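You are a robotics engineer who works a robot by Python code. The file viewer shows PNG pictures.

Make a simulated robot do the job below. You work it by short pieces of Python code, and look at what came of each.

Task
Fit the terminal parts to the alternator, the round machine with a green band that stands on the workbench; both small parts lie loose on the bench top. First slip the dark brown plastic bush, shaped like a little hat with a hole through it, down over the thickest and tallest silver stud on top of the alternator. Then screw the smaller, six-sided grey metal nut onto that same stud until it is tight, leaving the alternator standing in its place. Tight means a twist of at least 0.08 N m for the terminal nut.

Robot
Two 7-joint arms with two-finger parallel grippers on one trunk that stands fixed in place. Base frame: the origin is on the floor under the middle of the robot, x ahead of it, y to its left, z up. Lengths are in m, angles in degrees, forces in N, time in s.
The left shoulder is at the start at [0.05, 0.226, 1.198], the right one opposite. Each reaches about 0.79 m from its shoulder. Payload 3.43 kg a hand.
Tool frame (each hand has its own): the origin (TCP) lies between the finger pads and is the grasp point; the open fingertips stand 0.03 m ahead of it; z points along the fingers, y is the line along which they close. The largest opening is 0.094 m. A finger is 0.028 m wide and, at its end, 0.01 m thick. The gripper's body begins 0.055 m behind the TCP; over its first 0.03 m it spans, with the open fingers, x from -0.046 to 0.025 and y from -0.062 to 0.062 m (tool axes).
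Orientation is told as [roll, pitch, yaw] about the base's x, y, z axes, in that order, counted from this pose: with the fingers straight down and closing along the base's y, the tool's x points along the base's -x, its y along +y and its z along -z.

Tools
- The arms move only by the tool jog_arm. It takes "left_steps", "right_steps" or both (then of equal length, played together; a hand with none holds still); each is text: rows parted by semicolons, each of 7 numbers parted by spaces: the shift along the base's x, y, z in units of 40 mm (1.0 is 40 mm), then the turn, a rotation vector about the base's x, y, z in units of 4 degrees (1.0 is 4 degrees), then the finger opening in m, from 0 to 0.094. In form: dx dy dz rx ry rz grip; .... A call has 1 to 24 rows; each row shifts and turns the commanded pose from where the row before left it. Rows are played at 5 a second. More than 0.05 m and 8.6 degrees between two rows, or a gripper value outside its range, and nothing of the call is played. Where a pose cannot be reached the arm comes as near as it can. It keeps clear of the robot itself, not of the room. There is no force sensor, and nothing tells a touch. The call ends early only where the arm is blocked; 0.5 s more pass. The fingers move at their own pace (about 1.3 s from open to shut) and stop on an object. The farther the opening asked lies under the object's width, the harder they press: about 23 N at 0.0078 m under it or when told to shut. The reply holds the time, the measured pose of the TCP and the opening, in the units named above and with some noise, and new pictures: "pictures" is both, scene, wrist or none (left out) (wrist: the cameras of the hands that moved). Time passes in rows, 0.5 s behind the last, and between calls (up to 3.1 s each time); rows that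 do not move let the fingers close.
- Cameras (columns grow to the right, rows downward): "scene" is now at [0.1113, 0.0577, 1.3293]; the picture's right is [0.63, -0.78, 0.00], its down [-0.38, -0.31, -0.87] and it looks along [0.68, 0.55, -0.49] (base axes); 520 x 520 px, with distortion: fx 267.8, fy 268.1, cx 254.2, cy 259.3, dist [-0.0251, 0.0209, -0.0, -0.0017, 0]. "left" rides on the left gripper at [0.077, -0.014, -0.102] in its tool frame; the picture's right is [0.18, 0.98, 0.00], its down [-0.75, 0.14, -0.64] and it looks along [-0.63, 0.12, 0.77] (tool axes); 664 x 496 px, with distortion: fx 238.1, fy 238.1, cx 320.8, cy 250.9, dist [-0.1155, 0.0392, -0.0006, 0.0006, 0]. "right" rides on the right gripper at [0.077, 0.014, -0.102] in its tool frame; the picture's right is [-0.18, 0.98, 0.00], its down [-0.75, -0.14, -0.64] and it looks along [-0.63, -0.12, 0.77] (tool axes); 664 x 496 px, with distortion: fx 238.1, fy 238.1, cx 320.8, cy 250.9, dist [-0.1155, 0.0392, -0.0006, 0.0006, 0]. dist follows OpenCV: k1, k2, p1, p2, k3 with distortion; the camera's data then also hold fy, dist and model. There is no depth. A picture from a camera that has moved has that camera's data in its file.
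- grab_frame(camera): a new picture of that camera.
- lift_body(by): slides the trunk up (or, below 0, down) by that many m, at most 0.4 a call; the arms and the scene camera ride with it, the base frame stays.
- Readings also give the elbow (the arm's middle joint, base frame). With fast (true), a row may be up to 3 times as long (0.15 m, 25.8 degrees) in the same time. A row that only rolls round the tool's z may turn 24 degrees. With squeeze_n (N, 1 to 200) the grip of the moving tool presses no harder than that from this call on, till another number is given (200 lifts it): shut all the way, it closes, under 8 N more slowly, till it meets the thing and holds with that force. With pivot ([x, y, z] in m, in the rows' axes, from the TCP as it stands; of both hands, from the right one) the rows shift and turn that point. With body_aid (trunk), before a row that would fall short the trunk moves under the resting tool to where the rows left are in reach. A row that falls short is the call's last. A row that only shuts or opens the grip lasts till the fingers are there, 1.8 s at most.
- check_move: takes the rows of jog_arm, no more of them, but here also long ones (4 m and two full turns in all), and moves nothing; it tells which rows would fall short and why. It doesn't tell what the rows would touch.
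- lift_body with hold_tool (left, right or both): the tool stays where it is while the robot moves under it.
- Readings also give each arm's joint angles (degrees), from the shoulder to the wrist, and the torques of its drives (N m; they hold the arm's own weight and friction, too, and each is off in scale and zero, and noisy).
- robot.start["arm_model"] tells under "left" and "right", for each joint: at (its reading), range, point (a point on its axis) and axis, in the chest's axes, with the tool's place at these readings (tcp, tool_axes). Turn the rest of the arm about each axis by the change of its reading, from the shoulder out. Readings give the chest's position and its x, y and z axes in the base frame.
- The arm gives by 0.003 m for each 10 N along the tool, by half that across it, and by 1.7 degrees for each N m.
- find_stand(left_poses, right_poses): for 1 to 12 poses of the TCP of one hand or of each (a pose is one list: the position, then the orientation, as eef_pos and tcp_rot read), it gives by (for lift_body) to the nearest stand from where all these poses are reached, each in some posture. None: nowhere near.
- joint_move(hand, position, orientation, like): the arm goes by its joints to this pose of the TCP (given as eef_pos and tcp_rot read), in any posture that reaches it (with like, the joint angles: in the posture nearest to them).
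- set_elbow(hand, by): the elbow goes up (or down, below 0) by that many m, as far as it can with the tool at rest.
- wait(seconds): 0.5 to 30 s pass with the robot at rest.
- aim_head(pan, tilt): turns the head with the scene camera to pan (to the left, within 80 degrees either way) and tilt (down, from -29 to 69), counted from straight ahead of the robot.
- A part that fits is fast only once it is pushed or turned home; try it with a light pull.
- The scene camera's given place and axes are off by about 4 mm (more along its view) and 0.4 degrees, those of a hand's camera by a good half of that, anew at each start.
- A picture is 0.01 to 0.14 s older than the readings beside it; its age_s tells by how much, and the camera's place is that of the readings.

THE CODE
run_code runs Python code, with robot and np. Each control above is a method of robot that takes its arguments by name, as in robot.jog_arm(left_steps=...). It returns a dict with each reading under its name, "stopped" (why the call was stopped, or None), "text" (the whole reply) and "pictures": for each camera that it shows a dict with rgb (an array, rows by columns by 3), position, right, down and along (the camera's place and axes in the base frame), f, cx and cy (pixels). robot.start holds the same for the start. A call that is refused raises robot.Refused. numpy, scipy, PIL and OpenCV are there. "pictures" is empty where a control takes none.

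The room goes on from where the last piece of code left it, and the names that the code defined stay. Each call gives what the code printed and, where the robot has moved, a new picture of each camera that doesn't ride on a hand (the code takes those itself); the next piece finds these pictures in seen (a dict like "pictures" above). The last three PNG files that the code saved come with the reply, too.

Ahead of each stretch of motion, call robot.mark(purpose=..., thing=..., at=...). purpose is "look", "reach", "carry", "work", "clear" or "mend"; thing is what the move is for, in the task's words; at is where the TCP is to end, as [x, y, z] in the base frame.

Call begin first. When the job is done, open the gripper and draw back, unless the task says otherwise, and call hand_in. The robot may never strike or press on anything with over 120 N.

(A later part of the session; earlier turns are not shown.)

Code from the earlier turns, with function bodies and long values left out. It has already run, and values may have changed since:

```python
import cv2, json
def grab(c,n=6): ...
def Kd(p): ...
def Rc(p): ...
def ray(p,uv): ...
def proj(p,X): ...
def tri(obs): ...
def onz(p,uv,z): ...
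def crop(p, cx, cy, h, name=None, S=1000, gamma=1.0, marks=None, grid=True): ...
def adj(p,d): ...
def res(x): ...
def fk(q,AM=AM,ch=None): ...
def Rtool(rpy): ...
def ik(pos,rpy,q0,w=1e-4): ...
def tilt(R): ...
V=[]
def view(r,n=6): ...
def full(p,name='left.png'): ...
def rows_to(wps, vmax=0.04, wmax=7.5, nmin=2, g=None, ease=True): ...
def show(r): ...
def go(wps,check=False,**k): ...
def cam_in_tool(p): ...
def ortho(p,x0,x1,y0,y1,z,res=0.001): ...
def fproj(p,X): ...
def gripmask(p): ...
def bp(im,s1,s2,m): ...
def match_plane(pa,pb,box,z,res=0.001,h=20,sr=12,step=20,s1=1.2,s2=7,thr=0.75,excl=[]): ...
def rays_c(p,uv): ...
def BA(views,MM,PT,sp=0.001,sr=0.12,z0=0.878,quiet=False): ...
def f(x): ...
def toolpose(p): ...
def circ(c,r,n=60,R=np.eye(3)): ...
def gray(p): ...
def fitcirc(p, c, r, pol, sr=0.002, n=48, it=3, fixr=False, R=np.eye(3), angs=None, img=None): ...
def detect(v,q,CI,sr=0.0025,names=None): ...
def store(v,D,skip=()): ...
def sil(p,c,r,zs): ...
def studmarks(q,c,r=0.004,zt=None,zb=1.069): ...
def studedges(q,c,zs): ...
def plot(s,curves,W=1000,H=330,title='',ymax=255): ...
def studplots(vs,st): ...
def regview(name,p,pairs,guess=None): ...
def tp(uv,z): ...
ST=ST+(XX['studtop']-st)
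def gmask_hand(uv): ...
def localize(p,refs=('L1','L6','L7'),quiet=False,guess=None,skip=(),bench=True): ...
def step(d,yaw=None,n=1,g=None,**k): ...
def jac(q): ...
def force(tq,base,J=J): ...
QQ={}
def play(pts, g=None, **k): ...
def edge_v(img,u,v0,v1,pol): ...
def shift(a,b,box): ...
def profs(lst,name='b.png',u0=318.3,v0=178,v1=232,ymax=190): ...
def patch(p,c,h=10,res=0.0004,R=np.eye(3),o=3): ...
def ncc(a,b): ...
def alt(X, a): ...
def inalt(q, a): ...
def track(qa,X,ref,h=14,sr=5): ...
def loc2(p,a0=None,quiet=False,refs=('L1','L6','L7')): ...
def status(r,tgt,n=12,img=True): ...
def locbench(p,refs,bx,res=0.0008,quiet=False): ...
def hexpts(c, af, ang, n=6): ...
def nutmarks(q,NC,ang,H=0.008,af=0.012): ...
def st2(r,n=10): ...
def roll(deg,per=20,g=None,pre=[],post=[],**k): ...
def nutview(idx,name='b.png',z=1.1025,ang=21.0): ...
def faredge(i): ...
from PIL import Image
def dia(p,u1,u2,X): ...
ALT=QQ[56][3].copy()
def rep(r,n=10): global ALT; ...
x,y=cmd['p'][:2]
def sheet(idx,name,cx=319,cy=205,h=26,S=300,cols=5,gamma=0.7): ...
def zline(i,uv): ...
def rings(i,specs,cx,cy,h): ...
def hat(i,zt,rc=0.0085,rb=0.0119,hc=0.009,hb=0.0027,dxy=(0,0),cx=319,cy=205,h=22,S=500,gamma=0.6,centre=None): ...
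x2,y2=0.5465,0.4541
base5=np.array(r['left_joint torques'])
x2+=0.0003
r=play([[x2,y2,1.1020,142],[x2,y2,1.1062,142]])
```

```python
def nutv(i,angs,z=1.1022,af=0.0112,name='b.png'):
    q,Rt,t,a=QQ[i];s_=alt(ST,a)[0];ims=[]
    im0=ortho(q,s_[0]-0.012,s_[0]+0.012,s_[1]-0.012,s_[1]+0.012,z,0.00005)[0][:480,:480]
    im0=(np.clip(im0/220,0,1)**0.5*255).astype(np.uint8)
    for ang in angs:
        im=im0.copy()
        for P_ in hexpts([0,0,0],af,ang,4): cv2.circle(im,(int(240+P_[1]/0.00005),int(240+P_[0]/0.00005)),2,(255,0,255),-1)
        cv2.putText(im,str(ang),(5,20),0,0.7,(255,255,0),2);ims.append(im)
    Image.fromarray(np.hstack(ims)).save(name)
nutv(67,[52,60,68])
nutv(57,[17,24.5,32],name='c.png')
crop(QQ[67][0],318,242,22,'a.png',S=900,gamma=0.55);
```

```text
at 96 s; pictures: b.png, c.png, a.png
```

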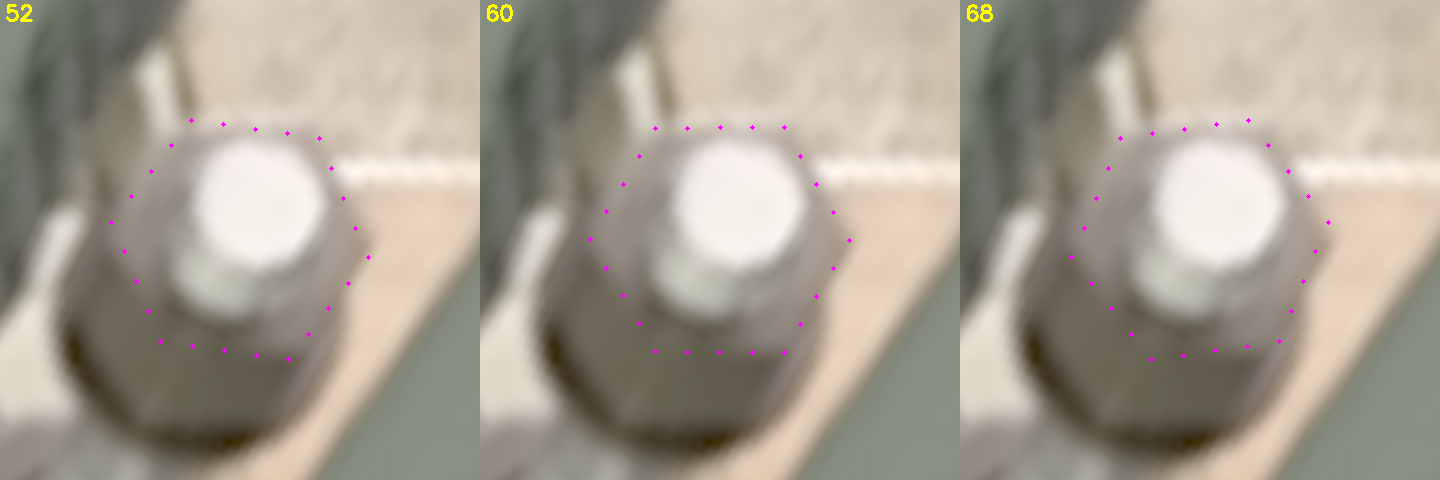

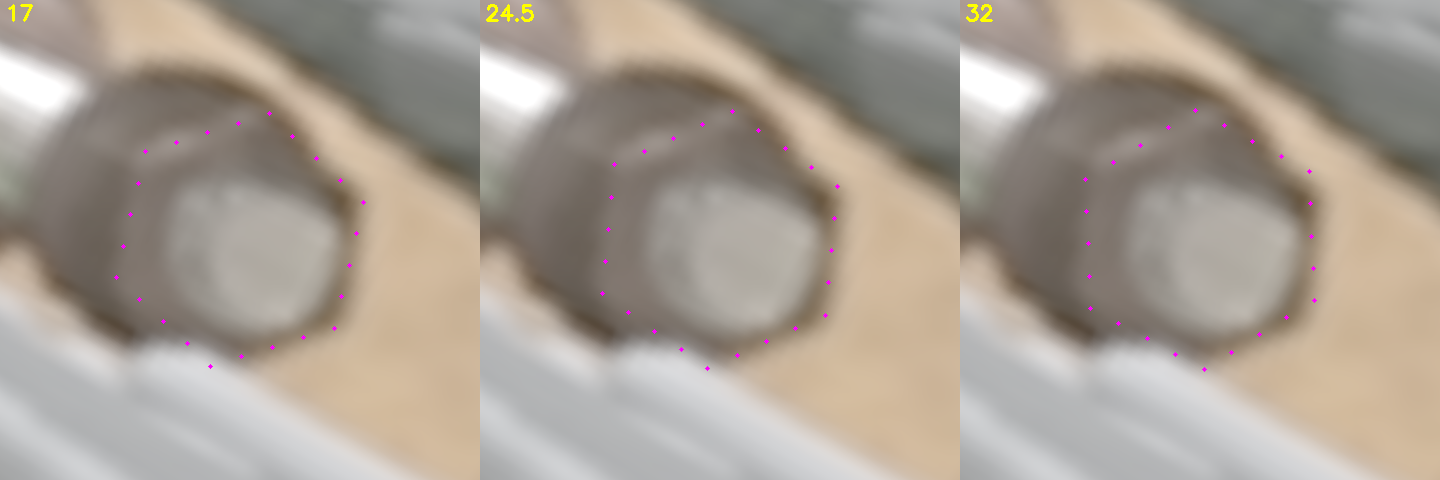

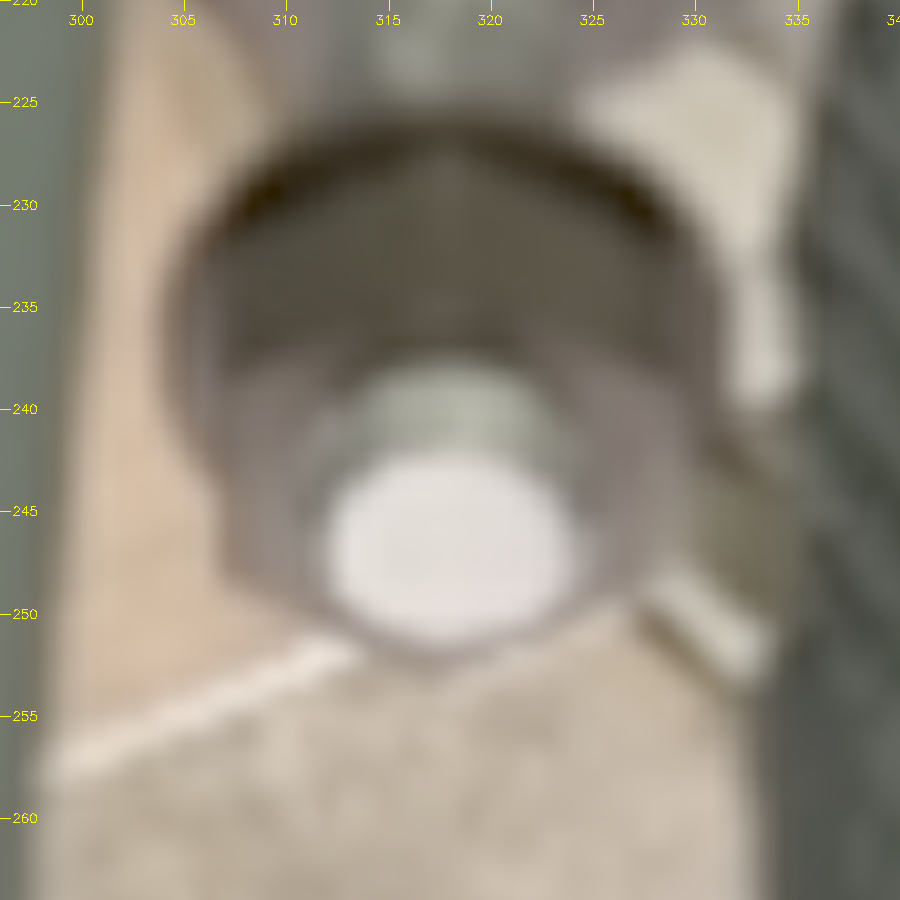

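```python
s_=alt(ST,ALT)[0];x,y=s_[0]+0.0006,s_[1]+0.0012;print(s_,x,y)
robot.mark(purpose='mend',thing='bush',at=[x2,y2,1.1035])
r=play([[x2,y2,1.1034,142],[x2,y2,1.1034,142],[x2,y2,1.1034,142]],g=[0,0,0.025])
robot.mark(purpose='reach',thing='nut',at=[x,y,1.1305])
r=play([[x,y,1.110,134],[x,y,1.119,126],[x,y,1.127,118],[x,y,1.1305,110],[x,y,1.1305,88],[x,y,1.1305,66],[x,y,1.1305,45],[x,y,1.1305,30]],g=[0.025]*6+[0.02]*2)
err=rep(r)
base6=np.array(r['left_joint torques'])
nutv(len(V)-1,[52,60,68])
```

```text
[0.54571423 0.45294819 1.104569  ] 0.5463142268472845 0.4541481873151956
t 97.2 None pos [0.5453, 0.4532, 1.1026] rot [0.2, 0.2, 142.1] w 0.0255 
 q [109.2, 49.1, -107.9, 52.2, -78.0, 95.1, -36.2] 
 tq [10.47, -1.93, 5.6, -1.08, 0.07, -0.02, 0.0] elbow [0.2523, 0.4406, 1.2631] cmd [0.5468 0.4541 1.1034] 142.0
t 99.2 None pos [0.5452, 0.4545, 1.13] rot [-0.2, 0.0, 29.9] w 0.0203 
 q [110.3, 47.9, -104.0, 49.3, -80.4, 99.8, -149.5] 
 tq [10.18, -2.33, 5.5, -1.09, 0.01, 0.09, 0.0] elbow [0.2576, 0.4397, 1.268] cmd [0.5463 0.4541 1.1305] 30.0
loc 13 380 rms 0.46 alt mm,deg [-0.13  0.28] 1.22 tool [0.5454 0.4533 1.1275] [-0.08  0.21 30.25]
71 stud in tool mm [ 0.03  0.22 22.91] move needed mm [-0.14  0.25 10.09] F [ 0.7   0.04 -0.22]
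F [ 0.22 -0.25  0.32] edge 58.5 J7 0.0 w 0.0203
at 99 s; pictures: scene, a.png, b.png
```

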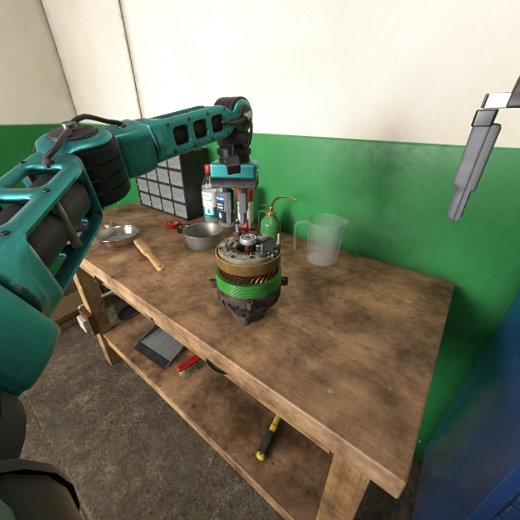

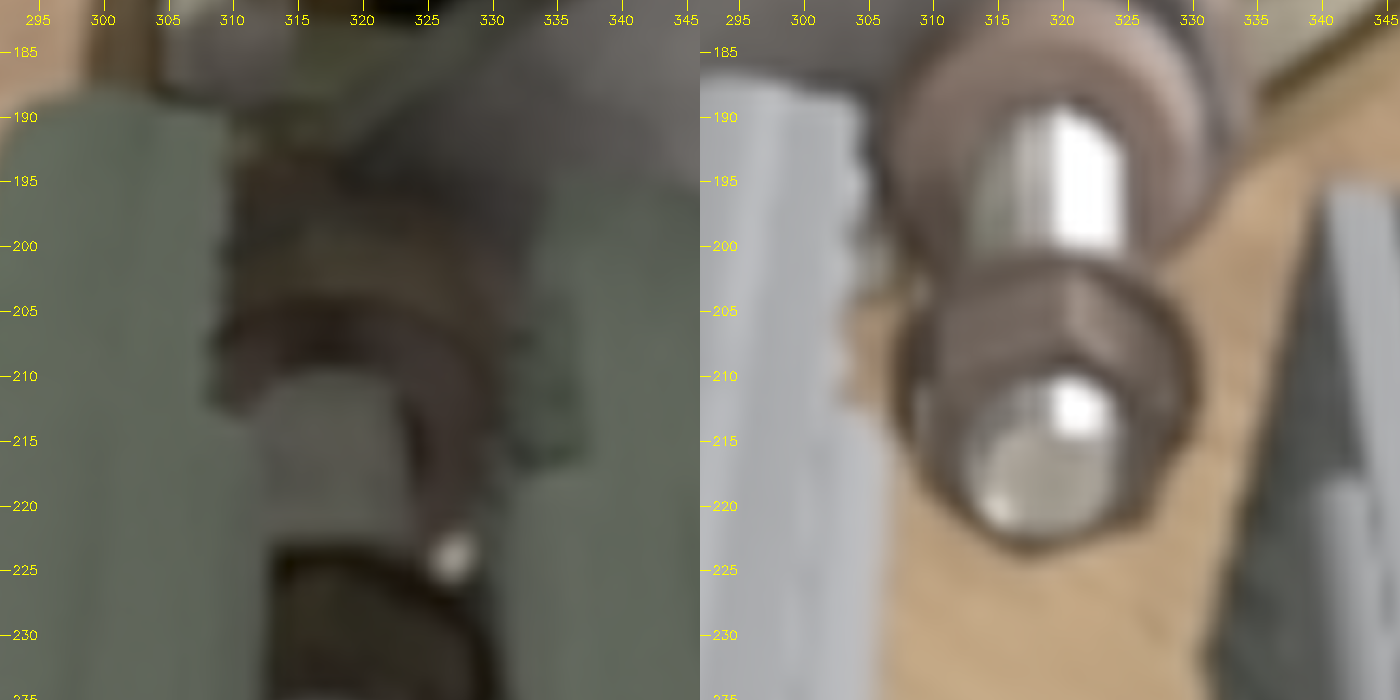

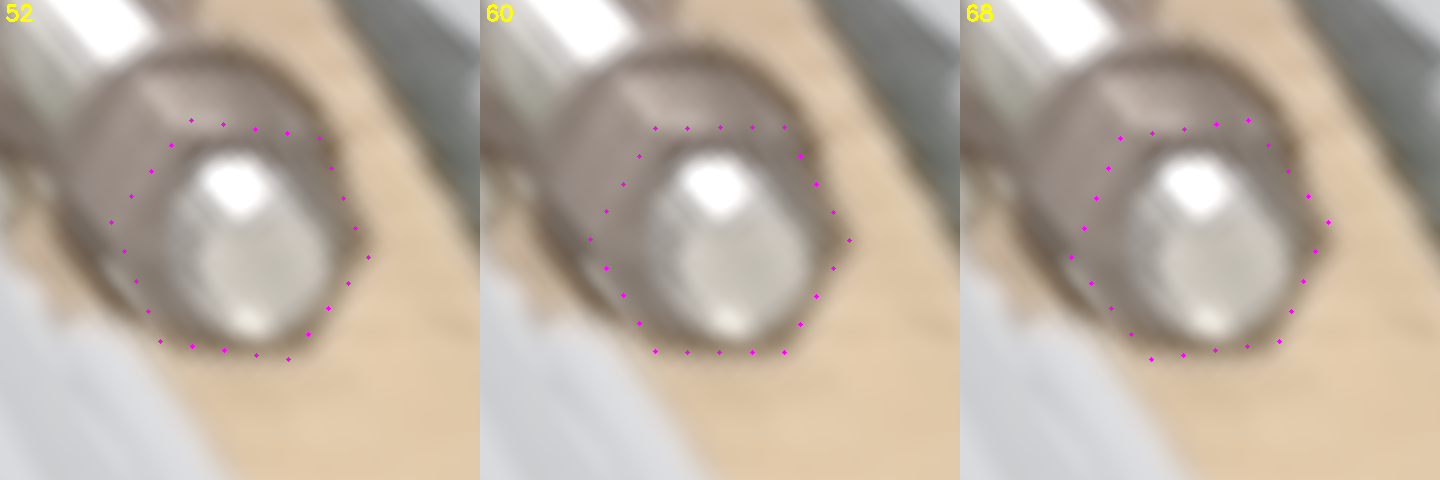

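```python
robot.mark(purpose='work',thing='nut',at=[x,y,1.1305])
r=play([[x,y,1.1305,30],[x,y,1.1325,30],[x,y,1.1342,30]],g=0)
err=rep(r);print('F6',force(r['left_joint torques'],base6,jac(r['left_joint angles']))[0])
```

```text
t 100.5 None pos [0.5459, 0.4552, 1.1334] rot [-0.2, 0.0, 29.9] w 0.0114 
 q [110.6, 47.7, -103.9, 48.8, -80.5, 100.2, -149.7] 
 tq [10.83, -2.56, 4.98, -1.0, 0.0, 0.06, -0.01] elbow [0.2564, 0.4353, 1.2704] cmd [0.5463 0.4541 1.1342] 30.0
loc 15 398 rms 0.52 alt mm,deg [-0.09  0.31] 1.11 tool [0.5452 0.4533 1.1316] [-0.14  0.13 30.05]
72 stud in tool mm [-0.27  0.07 27.04] move needed mm [0.17 0.26 5.96] F [ 0.61 -0.04  0.17]
F [ 0.13 -0.33  0.7 ] edge 59.7 J7 -0.01 w 0.0114
F6 [-0.09 -0.08  0.37]
at 100 s; pictures: scene, a.png
```

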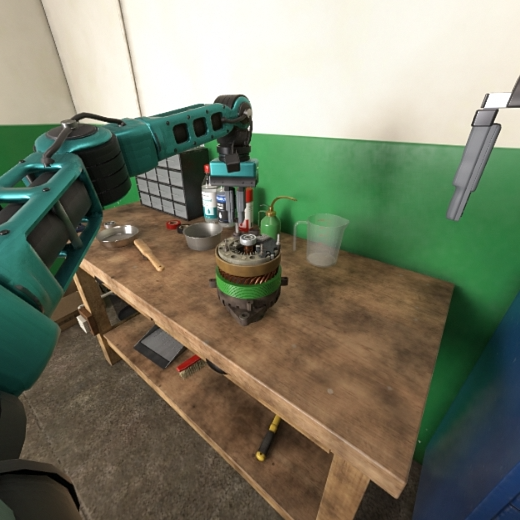

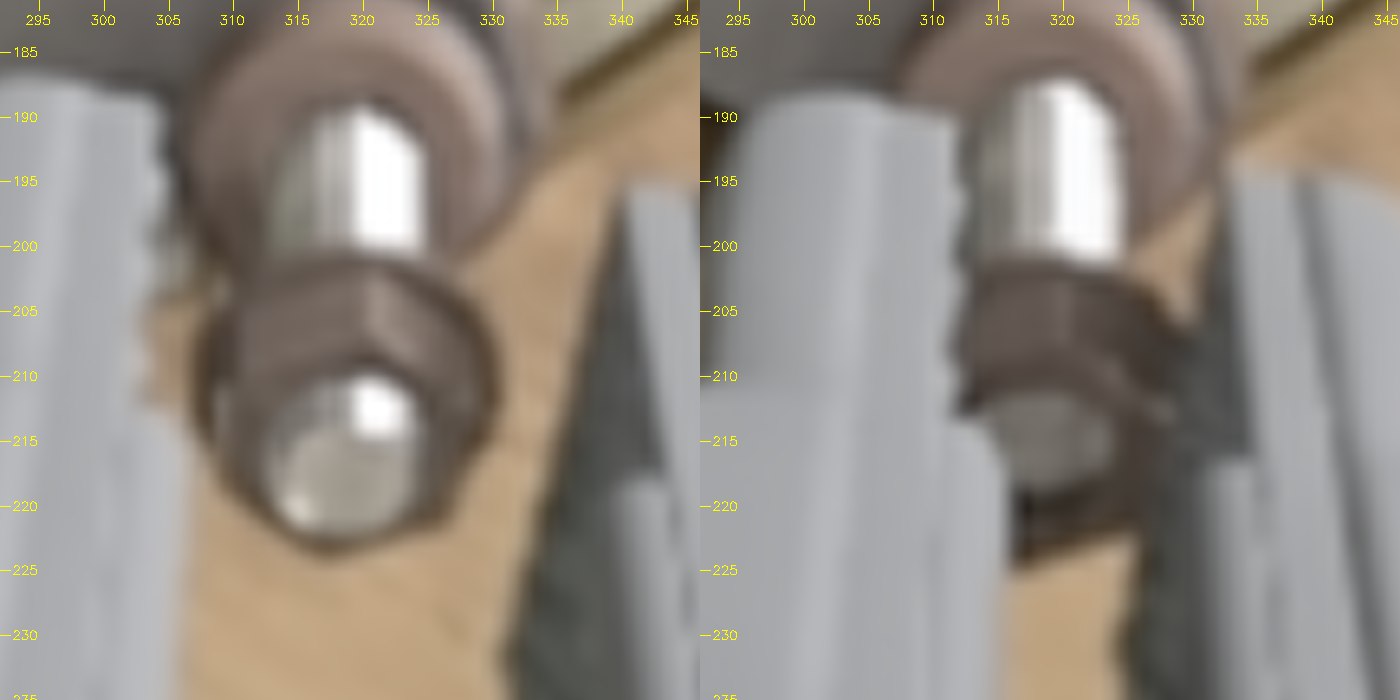

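```python
robot.mark(purpose='mend',thing='nut',at=[x,y,1.126])
r=play([[x,y,1.1342,53],[x,y,1.1342,76],[x,y,1.1342,99],[x,y,1.1315,104],[x,y,1.1285,104],[x,y,1.1255,104]])
err=rep(r);print('F6',force(r['left_joint torques'],base6,jac(r['left_joint angles']))[0])
```

```text
t 102.0 None pos [0.5454, 0.4543, 1.1284] rot [-0.2, 0.0, 104.2] w 0.0114 
 q [111.1, 48.1, -106.5, 49.9, -78.9, 98.4, -75.2] 
 tq [7.23, -1.85, 3.67, 0.04, 0.4, -0.06, 0.05] elbow [0.255, 0.438, 1.2714] cmd [0.5463 0.4541 1.1255] 104.0
loc 15 169 rms 0.38 alt mm,deg [-0.13 -0.01] 1.12 tool [0.5449 0.4535 1.1263] [ -0.22   0.25 104.31]
73 stud in tool mm [ 0.37 -0.25 21.72] move needed mm [ 0.23 -0.28 11.28] F [0.15 1.73 7.92]
F [-0.33  1.44  8.42] edge 13.1 J7 0.05 w 0.0114
F6 [-0.55  1.69  8.11]
at 102 s; pictures: scene, a.png
```

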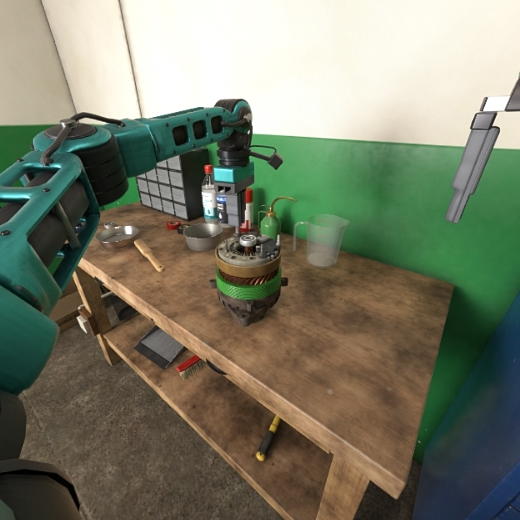

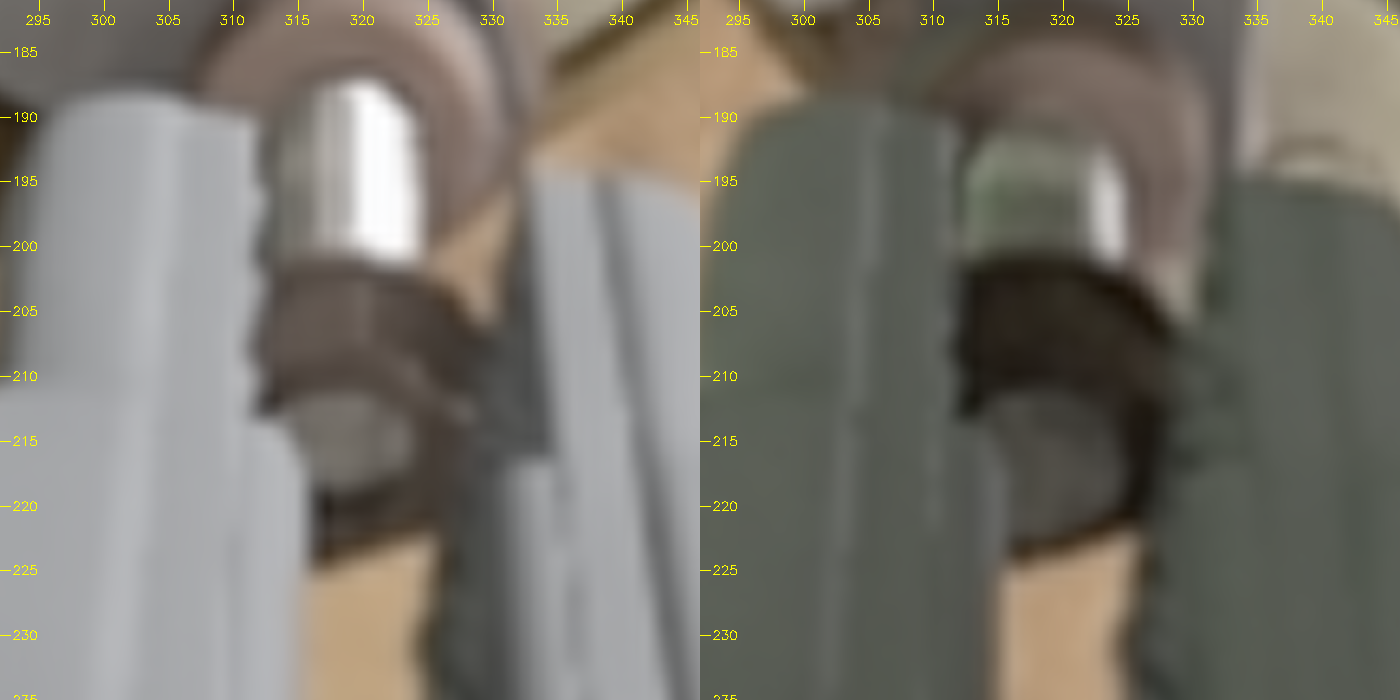

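```python
def rep2(r):
    err=rep(r);print('F6',force(r['left_joint torques'],base6,jac(r['left_joint angles']))[0]);return err
robot.mark(purpose='work',thing='nut',at=[x,y,1.1255])
r=play([[x,y,1.1255,96],[x,y,1.1255,88]])
err=rep2(r)
```

```text
t 102.8 None pos [0.546, 0.4553, 1.129] rot [-0.6, 0.1, 88.5] w 0.0115 
 q [110.7, 48.3, -105.4, 50.2, -79.5, 98.4, -90.6] 
 tq [7.2, -1.47, 3.37, -0.33, 0.52, 0.95, -0.14] elbow [0.2524, 0.4418, 1.2716] cmd [0.5463 0.4541 1.1255] 88.0
loc 16 145 rms 0.4 alt mm,deg [-0.89 -0.37] 0.19 tool [0.5449 0.4528 1.1263] [-0.7   0.29 88.8 ]
74 stud in tool mm [ 0.33 -0.3  21.78] move needed mm [ 0.1  -0.27 11.22] F [4.57 2.01 6.57]
F [4.08 1.72 7.1 ] edge 1.2 J7 -0.14 w 0.0115
F6 [3.87 1.97 6.79]
at 103 s; pictures: scene, a.png
```

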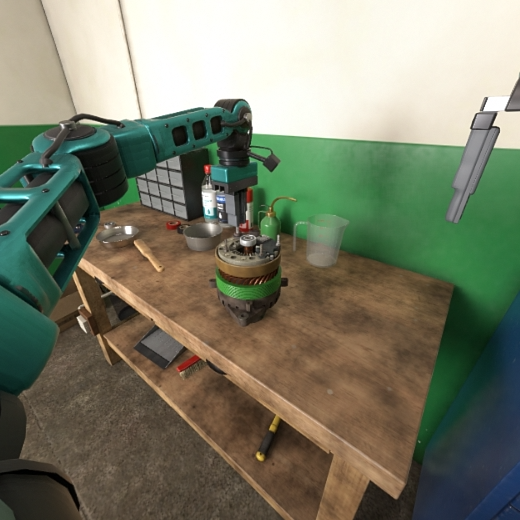

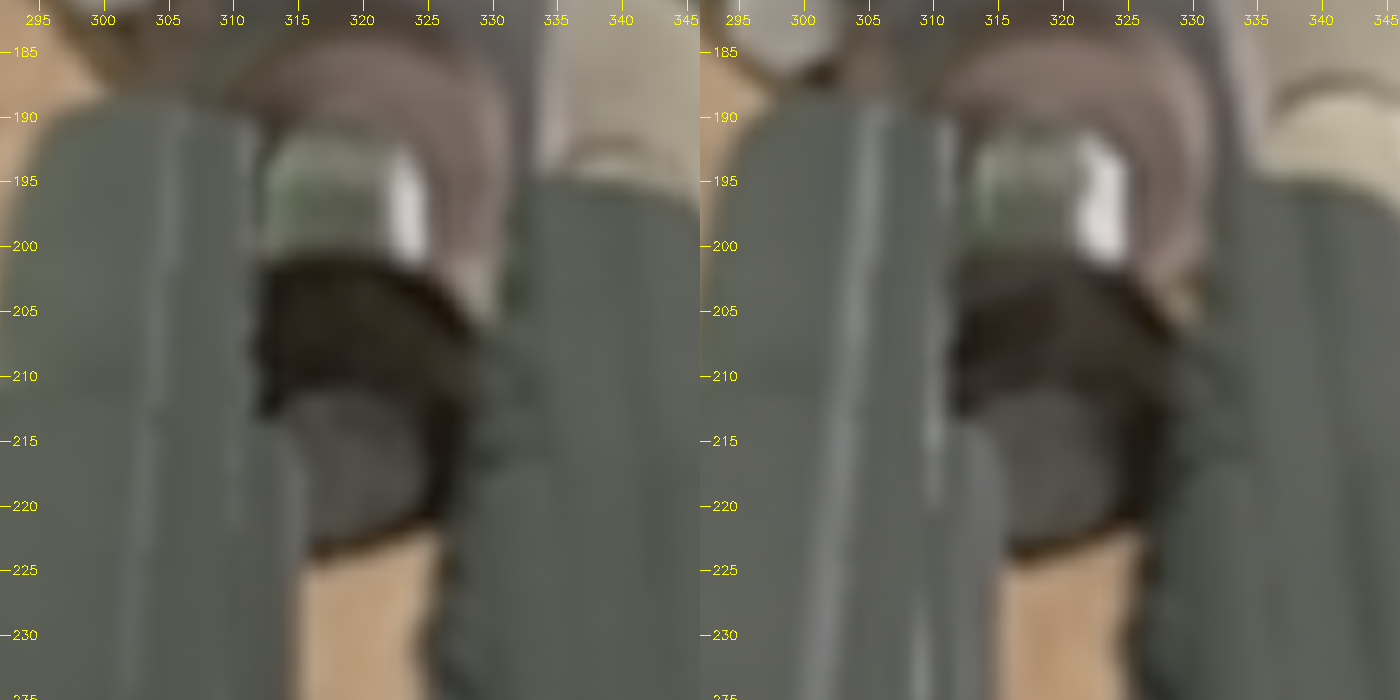

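```python
r=play([[x,y,1.1255,82],[x,y,1.1255,76]])
err=rep2(r)
```

```text
t 103.5 None pos [0.546, 0.4552, 1.129] rot [-0.6, 0.0, 76.5] w 0.0115 
 q [110.4, 48.5, -104.7, 50.4, -80.1, 98.6, -102.4] 
 tq [7.37, -2.01, 3.27, -0.36, 0.4, 0.91, -0.14] elbow [0.2528, 0.441, 1.2681] cmd [0.5463 0.4541 1.1255] 76.0
loc 16 147 rms 0.45 alt mm,deg [-1.13 -0.01] 0.25 tool [0.5448 0.4528 1.1266] [-7.500e-01 -1.000e-02  7.669e+01]
75 stud in tool mm [ 1.000e-02 -6.000e-02  2.202e+01] move needed mm [-0.13  0.02 10.98] F [4.35 1.61 6.46]
F [3.86 1.32 7.  ] edge 48.8 J7 -0.14 w 0.0115
F6 [3.64 1.57 6.7 ]
at 103 s; pictures: scene, a.png
```

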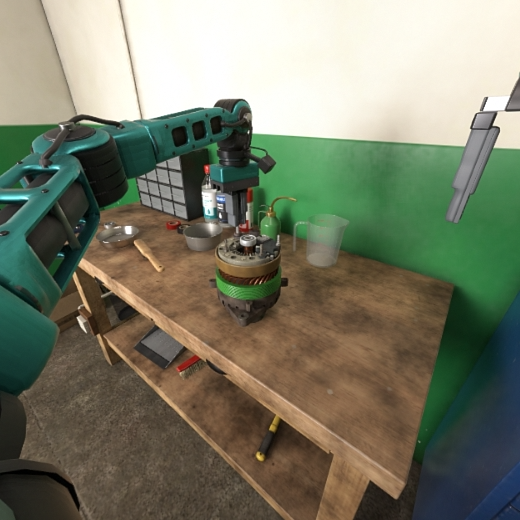

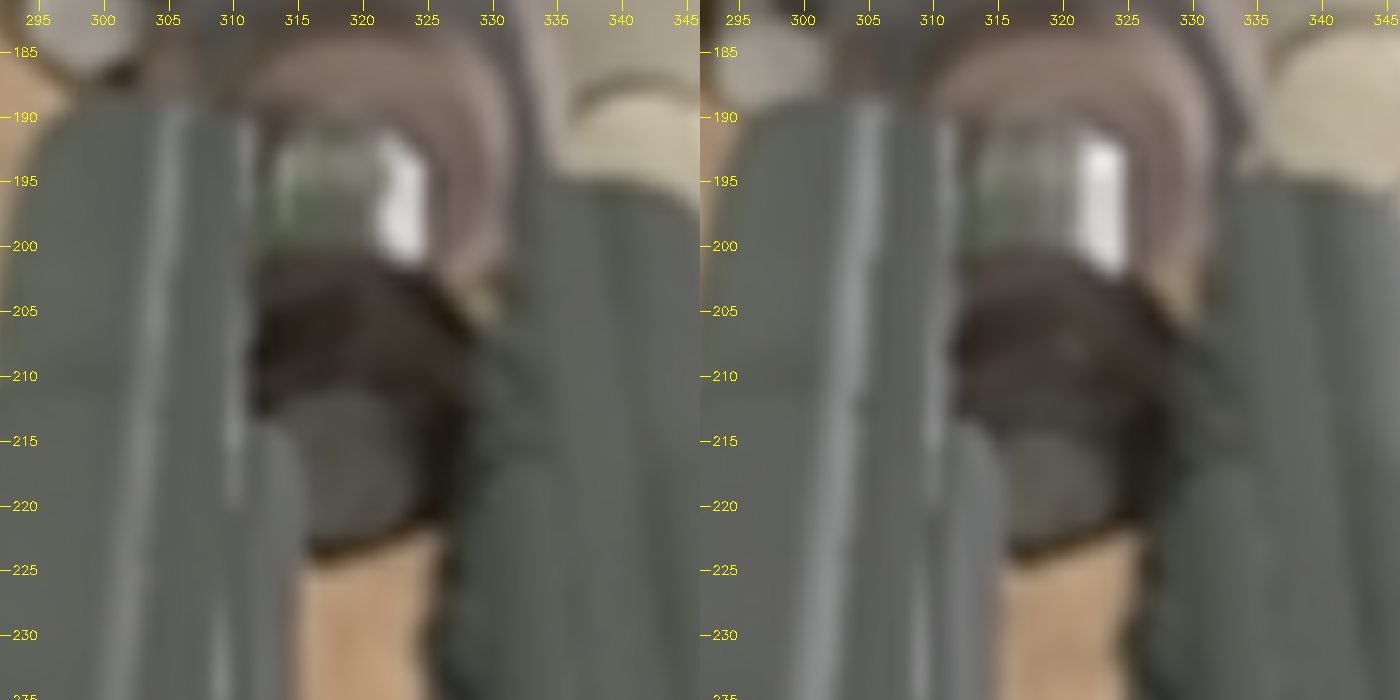

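```python
r=roll(-62,per=12.5)
err=rep2(r)
```

```text
t 104.8 None pos [0.5461, 0.4553, 1.1287] rot [-0.3, -0.5, 14.5] w 0.0115 
 q [109.1, 48.7, -102.5, 50.6, -81.4, 98.9, -164.3] 
 tq [7.43, -1.47, 3.15, -0.01, 0.36, 0.91, -0.13] elbow [0.2556, 0.4408, 1.2652] cmd [0.5463 0.4541 1.1255] 14.0
loc 15 427 rms 0.55 alt mm,deg [-0.1   0.33] -0.13 tool [0.5462 0.4531 1.126 ] [-0.3  -0.52 14.66]
76 stud in tool mm [-0.04 -0.19 21.45] move needed mm [-0.04 -0.1  11.55] F [4.39 1.56 6.8 ]
F [3.9  1.28 7.39] edge 48.4 J7 -0.13 w 0.0115
F6 [3.68 1.53 7.08]
at 105 s; pictures: scene, a.png
```

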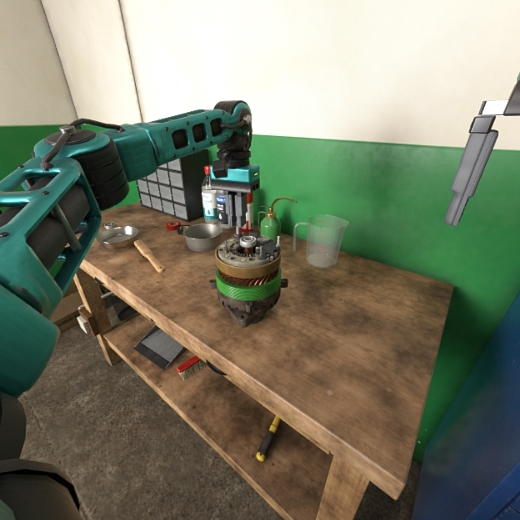

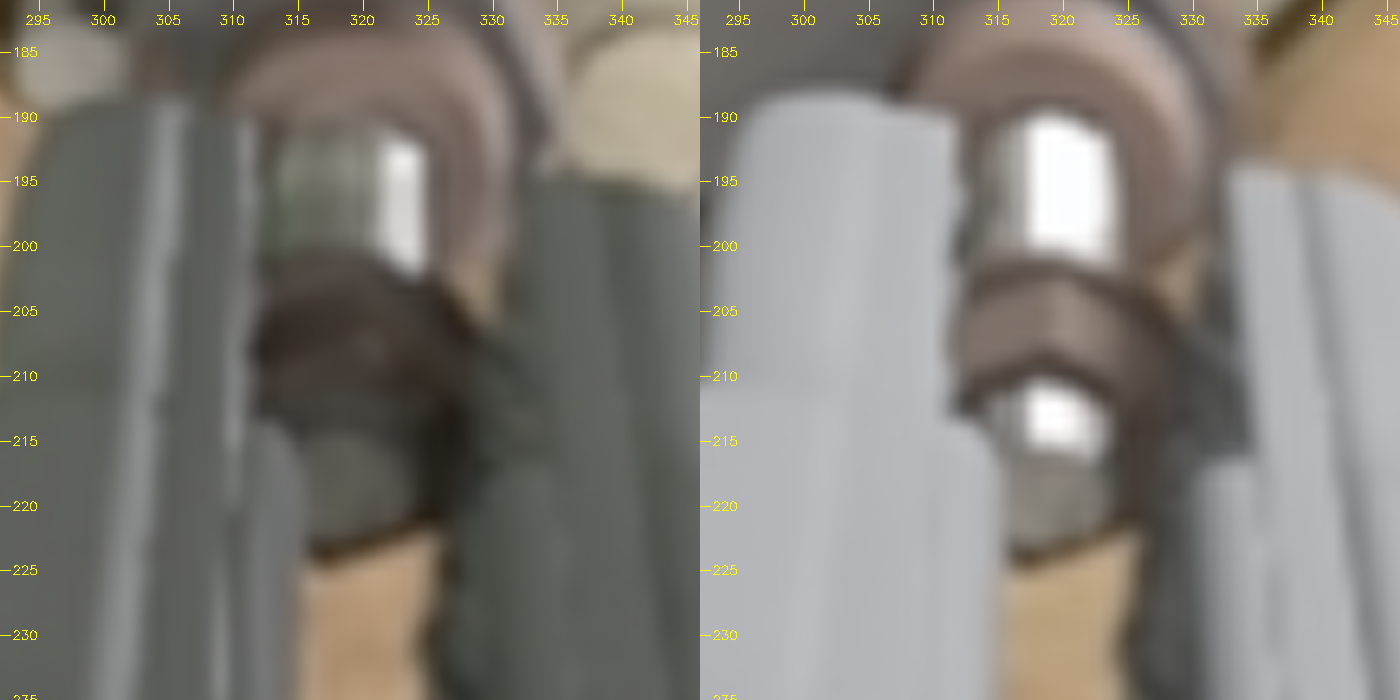

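```python
r=play([[x,y,1.1290,18],[x,y,1.1325,18]])
err=rep2(r)
```

```text
t 105.4 None pos [0.545, 0.4541, 1.1294] rot [0.0, 0.3, 17.9] w 0.0115 
 q [109.2, 48.3, -102.7, 49.9, -81.4, 99.8, -161.3] 
 tq [13.4, -1.84, 7.0, -0.82, -0.11, -0.05, 0.03] elbow [0.2547, 0.4426, 1.2682] cmd [0.5463 0.4541 1.1325] 18.0
loc 15 418 rms 0.51 alt mm,deg [-0.05  0.29] 1.36 tool [0.5453 0.4537 1.1261] [-0.03  0.28 17.81]
77 stud in tool mm [ 2.000e-02 -1.600e-01  2.151e+01] move needed mm [ 0.06 -0.08 11.49] F [ 0.1  -0.29 -6.3 ]
F [-0.38 -0.58 -5.72] edge 48.8 J7 0.03 w 0.0115
F6 [-0.6  -0.32 -6.03]
at 105 s; pictures: scene, a.png
```

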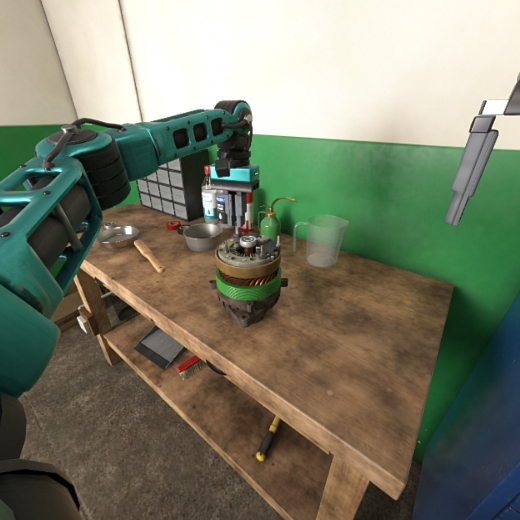

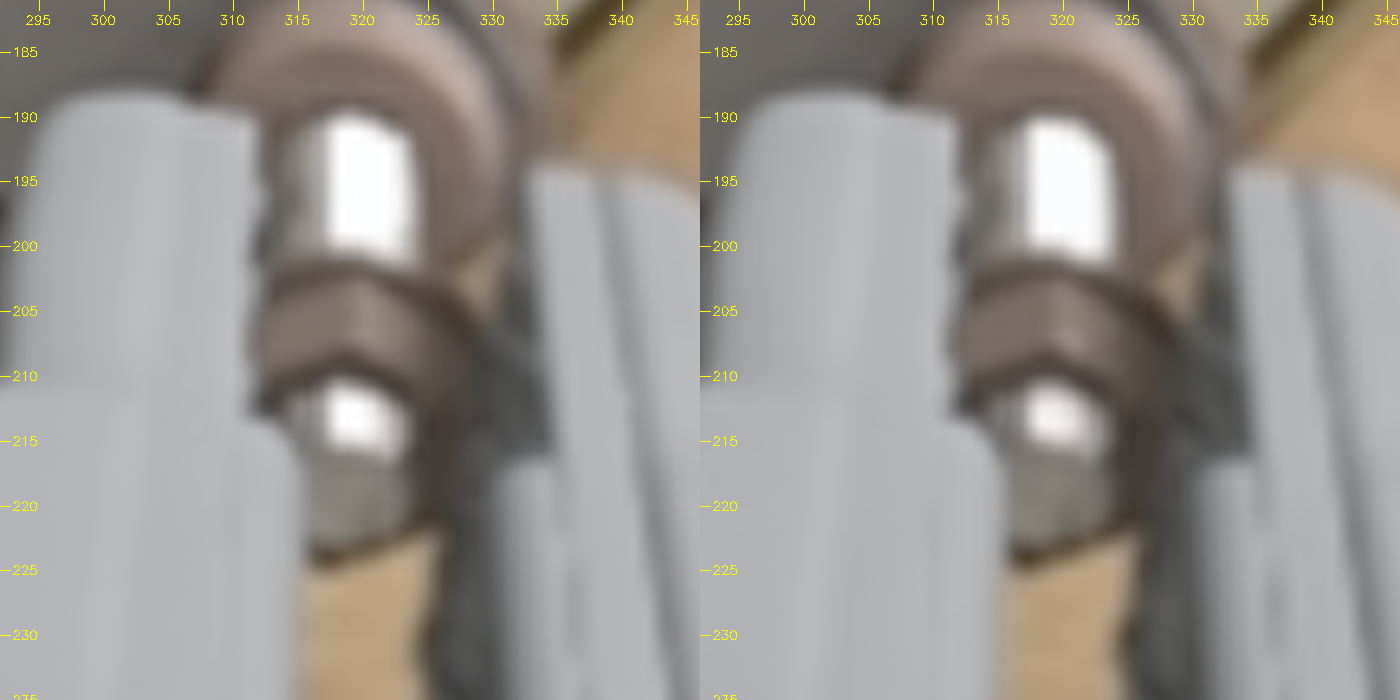

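```python
robot.mark(purpose='work',thing='nut',at=[x,y,1.1292])
zc=1.1292
rows=[[x,y,zc,18],[x,y,zc,18]]+[[x,y,zc,18+301.5*k/13] for k in range(1,14)]
r=play(rows,g=[0]+[0.021]*14)
err=rep2(r)
nutv(len(V)-1,[42,50,58],z=1.1010)
```

```text
t 109.1 None pos [0.5459, 0.4547, 1.1299] rot [0.2, -0.2, -40.4] w 0.0214 
 q [117.4, 46.0, -120.7, 49.8, -69.3, 94.2, 139.1] 
 tq [10.58, -2.96, 5.3, -1.78, 0.07, 0.1, 0.01] elbow [0.2518, 0.4314, 1.2914] cmd [0.5463 0.4541 1.1292] 319.5
loc 12 194 rms 0.25 alt mm,deg [0.43 0.76] 0.92 tool [0.5466 0.4526 1.1264] [  0.17  -0.2  -40.28]
78 stud in tool mm [ 1.25  0.52 21.78] move needed mm [-0.64  1.24 11.21] F [ 0.73 -0.01 -0.84]
F [ 0.25 -0.35 -0.63] edge 16.1 J7 0.01 w 0.0214
F6 [ 0.03 -0.11 -0.94]
at 109 s; pictures: scene, a.png, b.png
```

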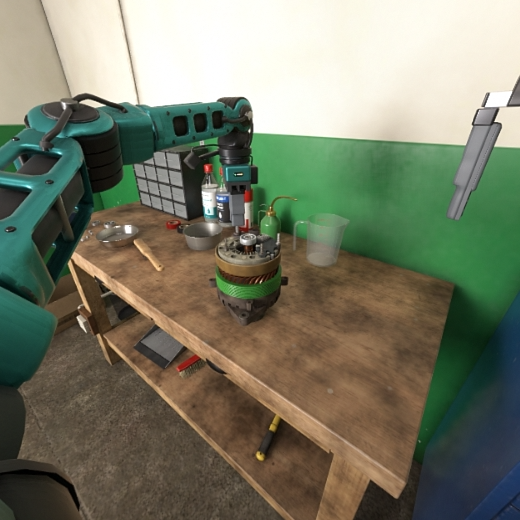

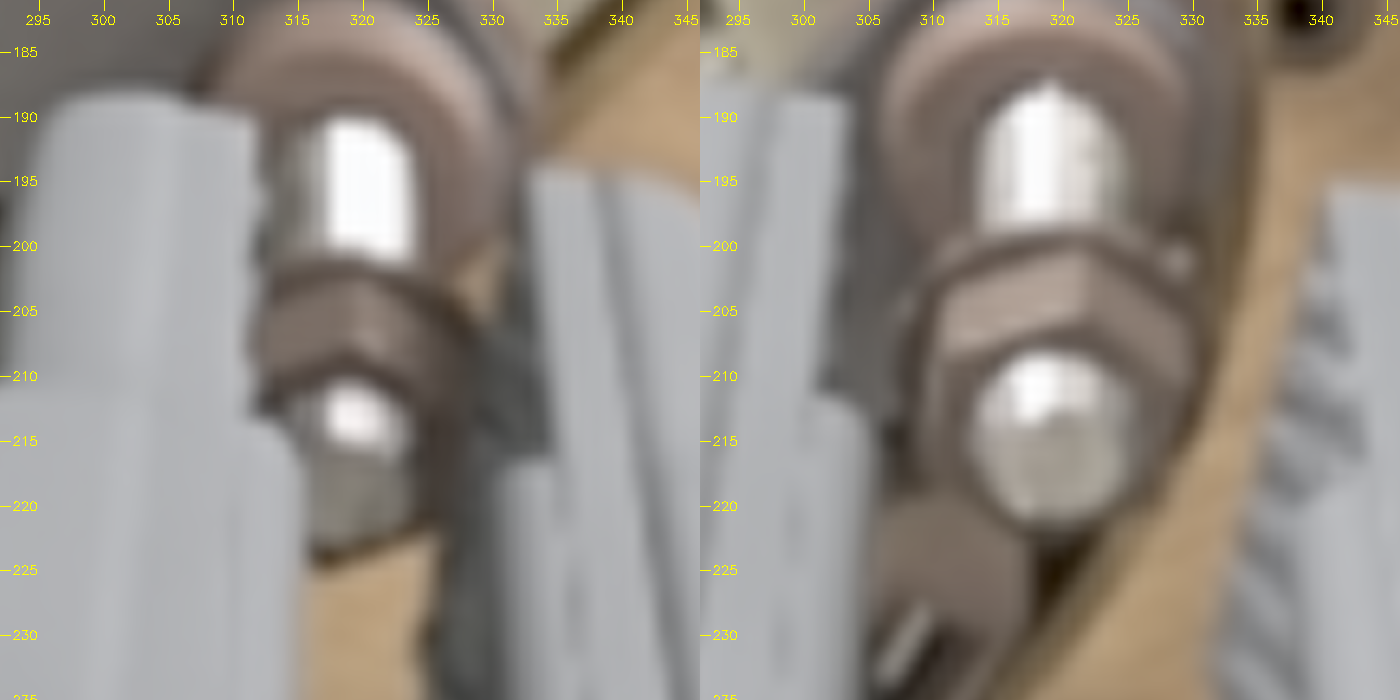

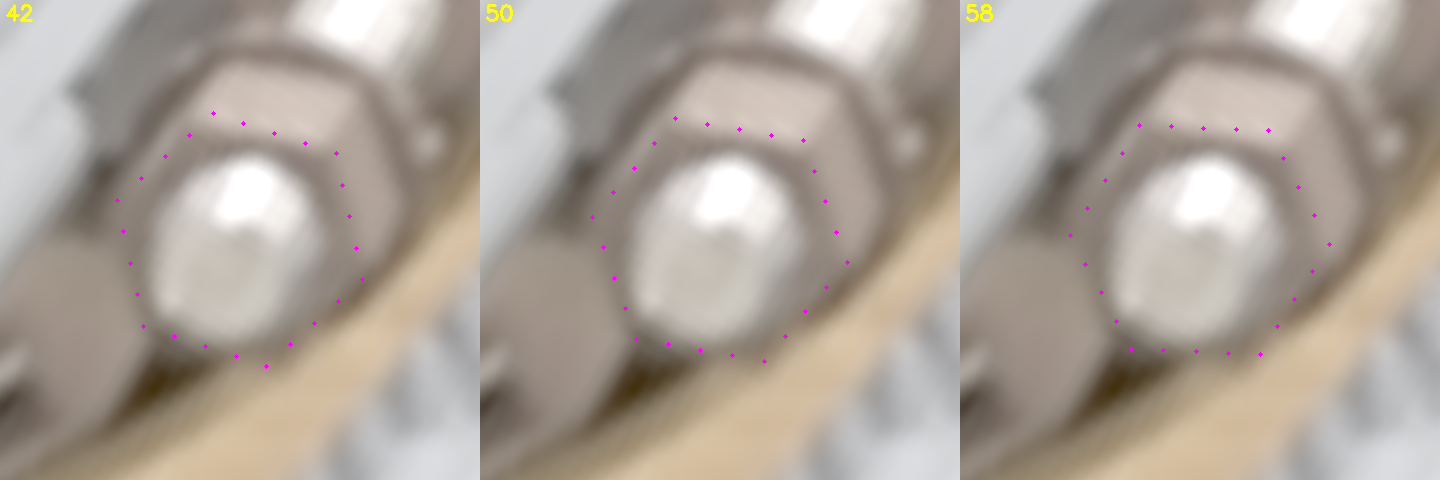

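```python
xa,ya=0.5456,0.4552
r=play([[xa,ya,1.1288,318],[xa,ya,1.1288,318],[xa,ya,1.1263,311],[xa,ya,1.1263,297],[xa,ya,1.1263,282],[xa,ya,1.1263,267],[xa,ya,1.1263,252],[0.5459,0.4547,1.1261,244],[0.5459,0.4547,1.1261,229],[0.5459,0.4547,1.1261,214],[0.5459,0.4547,1.1261,199],[0.5463,0.4543,1.1259,191],[0.5463,0.4543,1.1259,176],[0.5463,0.4543,1.1259,162]],g=[0.021]+[0]*13)
err=rep2(r)
```

```text
t 112.8 None pos [0.5467, 0.4538, 1.1276] rot [0.0, 0.2, 162.0] w 0.0113 
 q [112.1, 47.6, -109.3, 49.8, -77.0, 97.3, -17.4] 
 tq [8.7, -2.24, 4.17, -0.69, 0.28, 0.78, -0.14] elbow [0.2546, 0.4369, 1.2732] cmd [0.5463 0.4543 1.1259] 162.0
loc 10 307 rms 0.49 alt mm,deg [ 0.65 -0.31] -0.31 tool [0.5471 0.4524 1.1244] [1.0000e-02 3.4000e-01 1.6224e+02]
79 stud in tool mm [ 0.31  0.11 19.85] move needed mm [ 0.17 -0.22 13.15] F [3.77 1.1  3.21]
F [3.29 0.79 3.65] edge 42.8 J7 -0.14 w 0.0113
F6 [3.07 1.04 3.34]
at 113 s; pictures: scene, a.png
```

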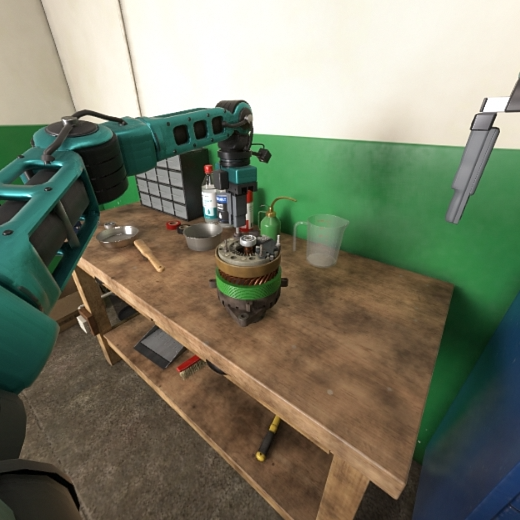

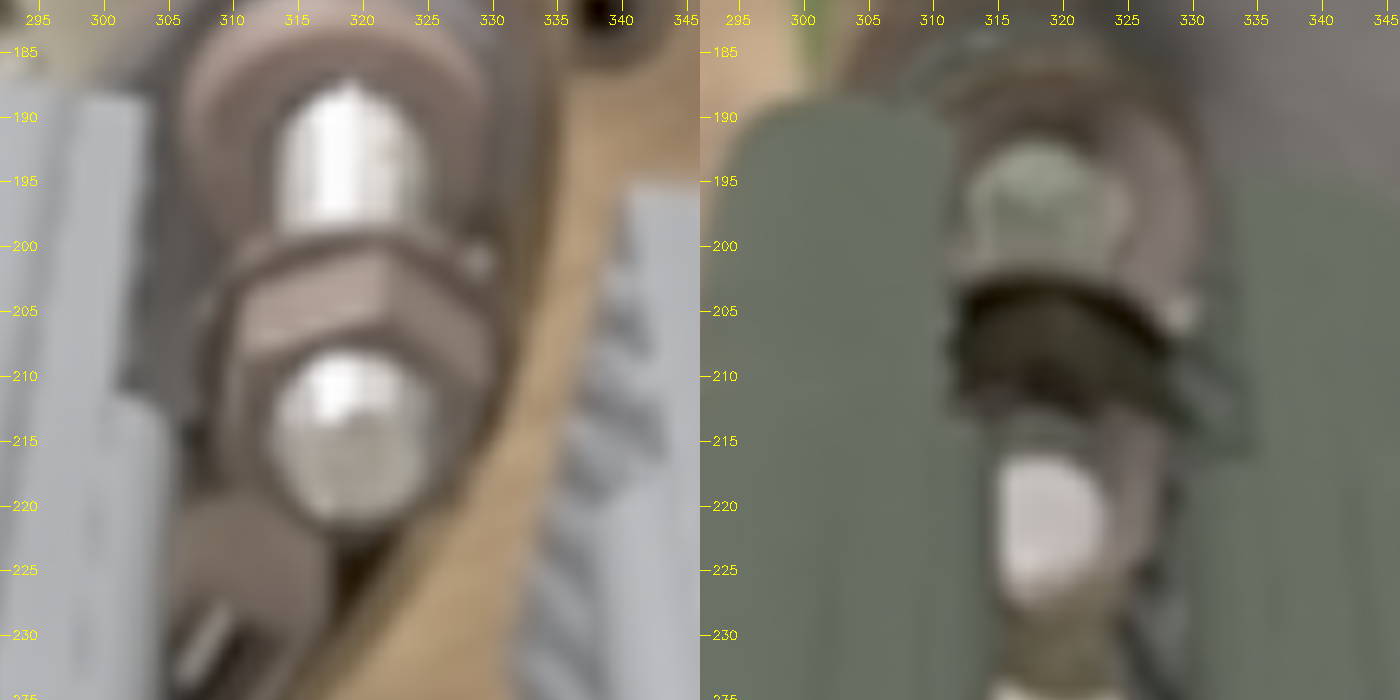

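```python
r=roll(-148,per=15)
err=rep2(r)
Image.fromarray(np.hstack([crop(QQ[76][0],319,208,27,S=700,gamma=0.7),crop(QQ[len(V)-1][0],319,208,27,S=700,gamma=0.7)])).save('a.png')
```

```text
t 115.1 None pos [0.5473, 0.4534, 1.1262] rot [-0.2, -0.3, 14.1] w 0.0114 
 q [109.4, 48.5, -103.0, 50.3, -81.2, 99.1, -164.8] 
 tq [9.92, -0.85, 3.86, -0.72, -0.38, 0.55, -0.14] elbow [0.2571, 0.438, 1.265] cmd [0.5463 0.4543 1.1259] 14.0
loc 13 419 rms 0.45 alt mm,deg [0.14 0.29] -0.6 tool [0.5466 0.4527 1.1242] [-0.16 -0.18 14.37]
80 stud in tool mm [-0.55 -0.18 19.61] move needed mm [ 0.52  0.04 13.39] F [ 2.77 -1.56  2.35]
F [ 2.29 -1.85  2.93] edge 52.7 J7 -0.14 w 0.0114
F6 [ 2.07 -1.59  2.62]
at 115 s; pictures: scene, a.png
```

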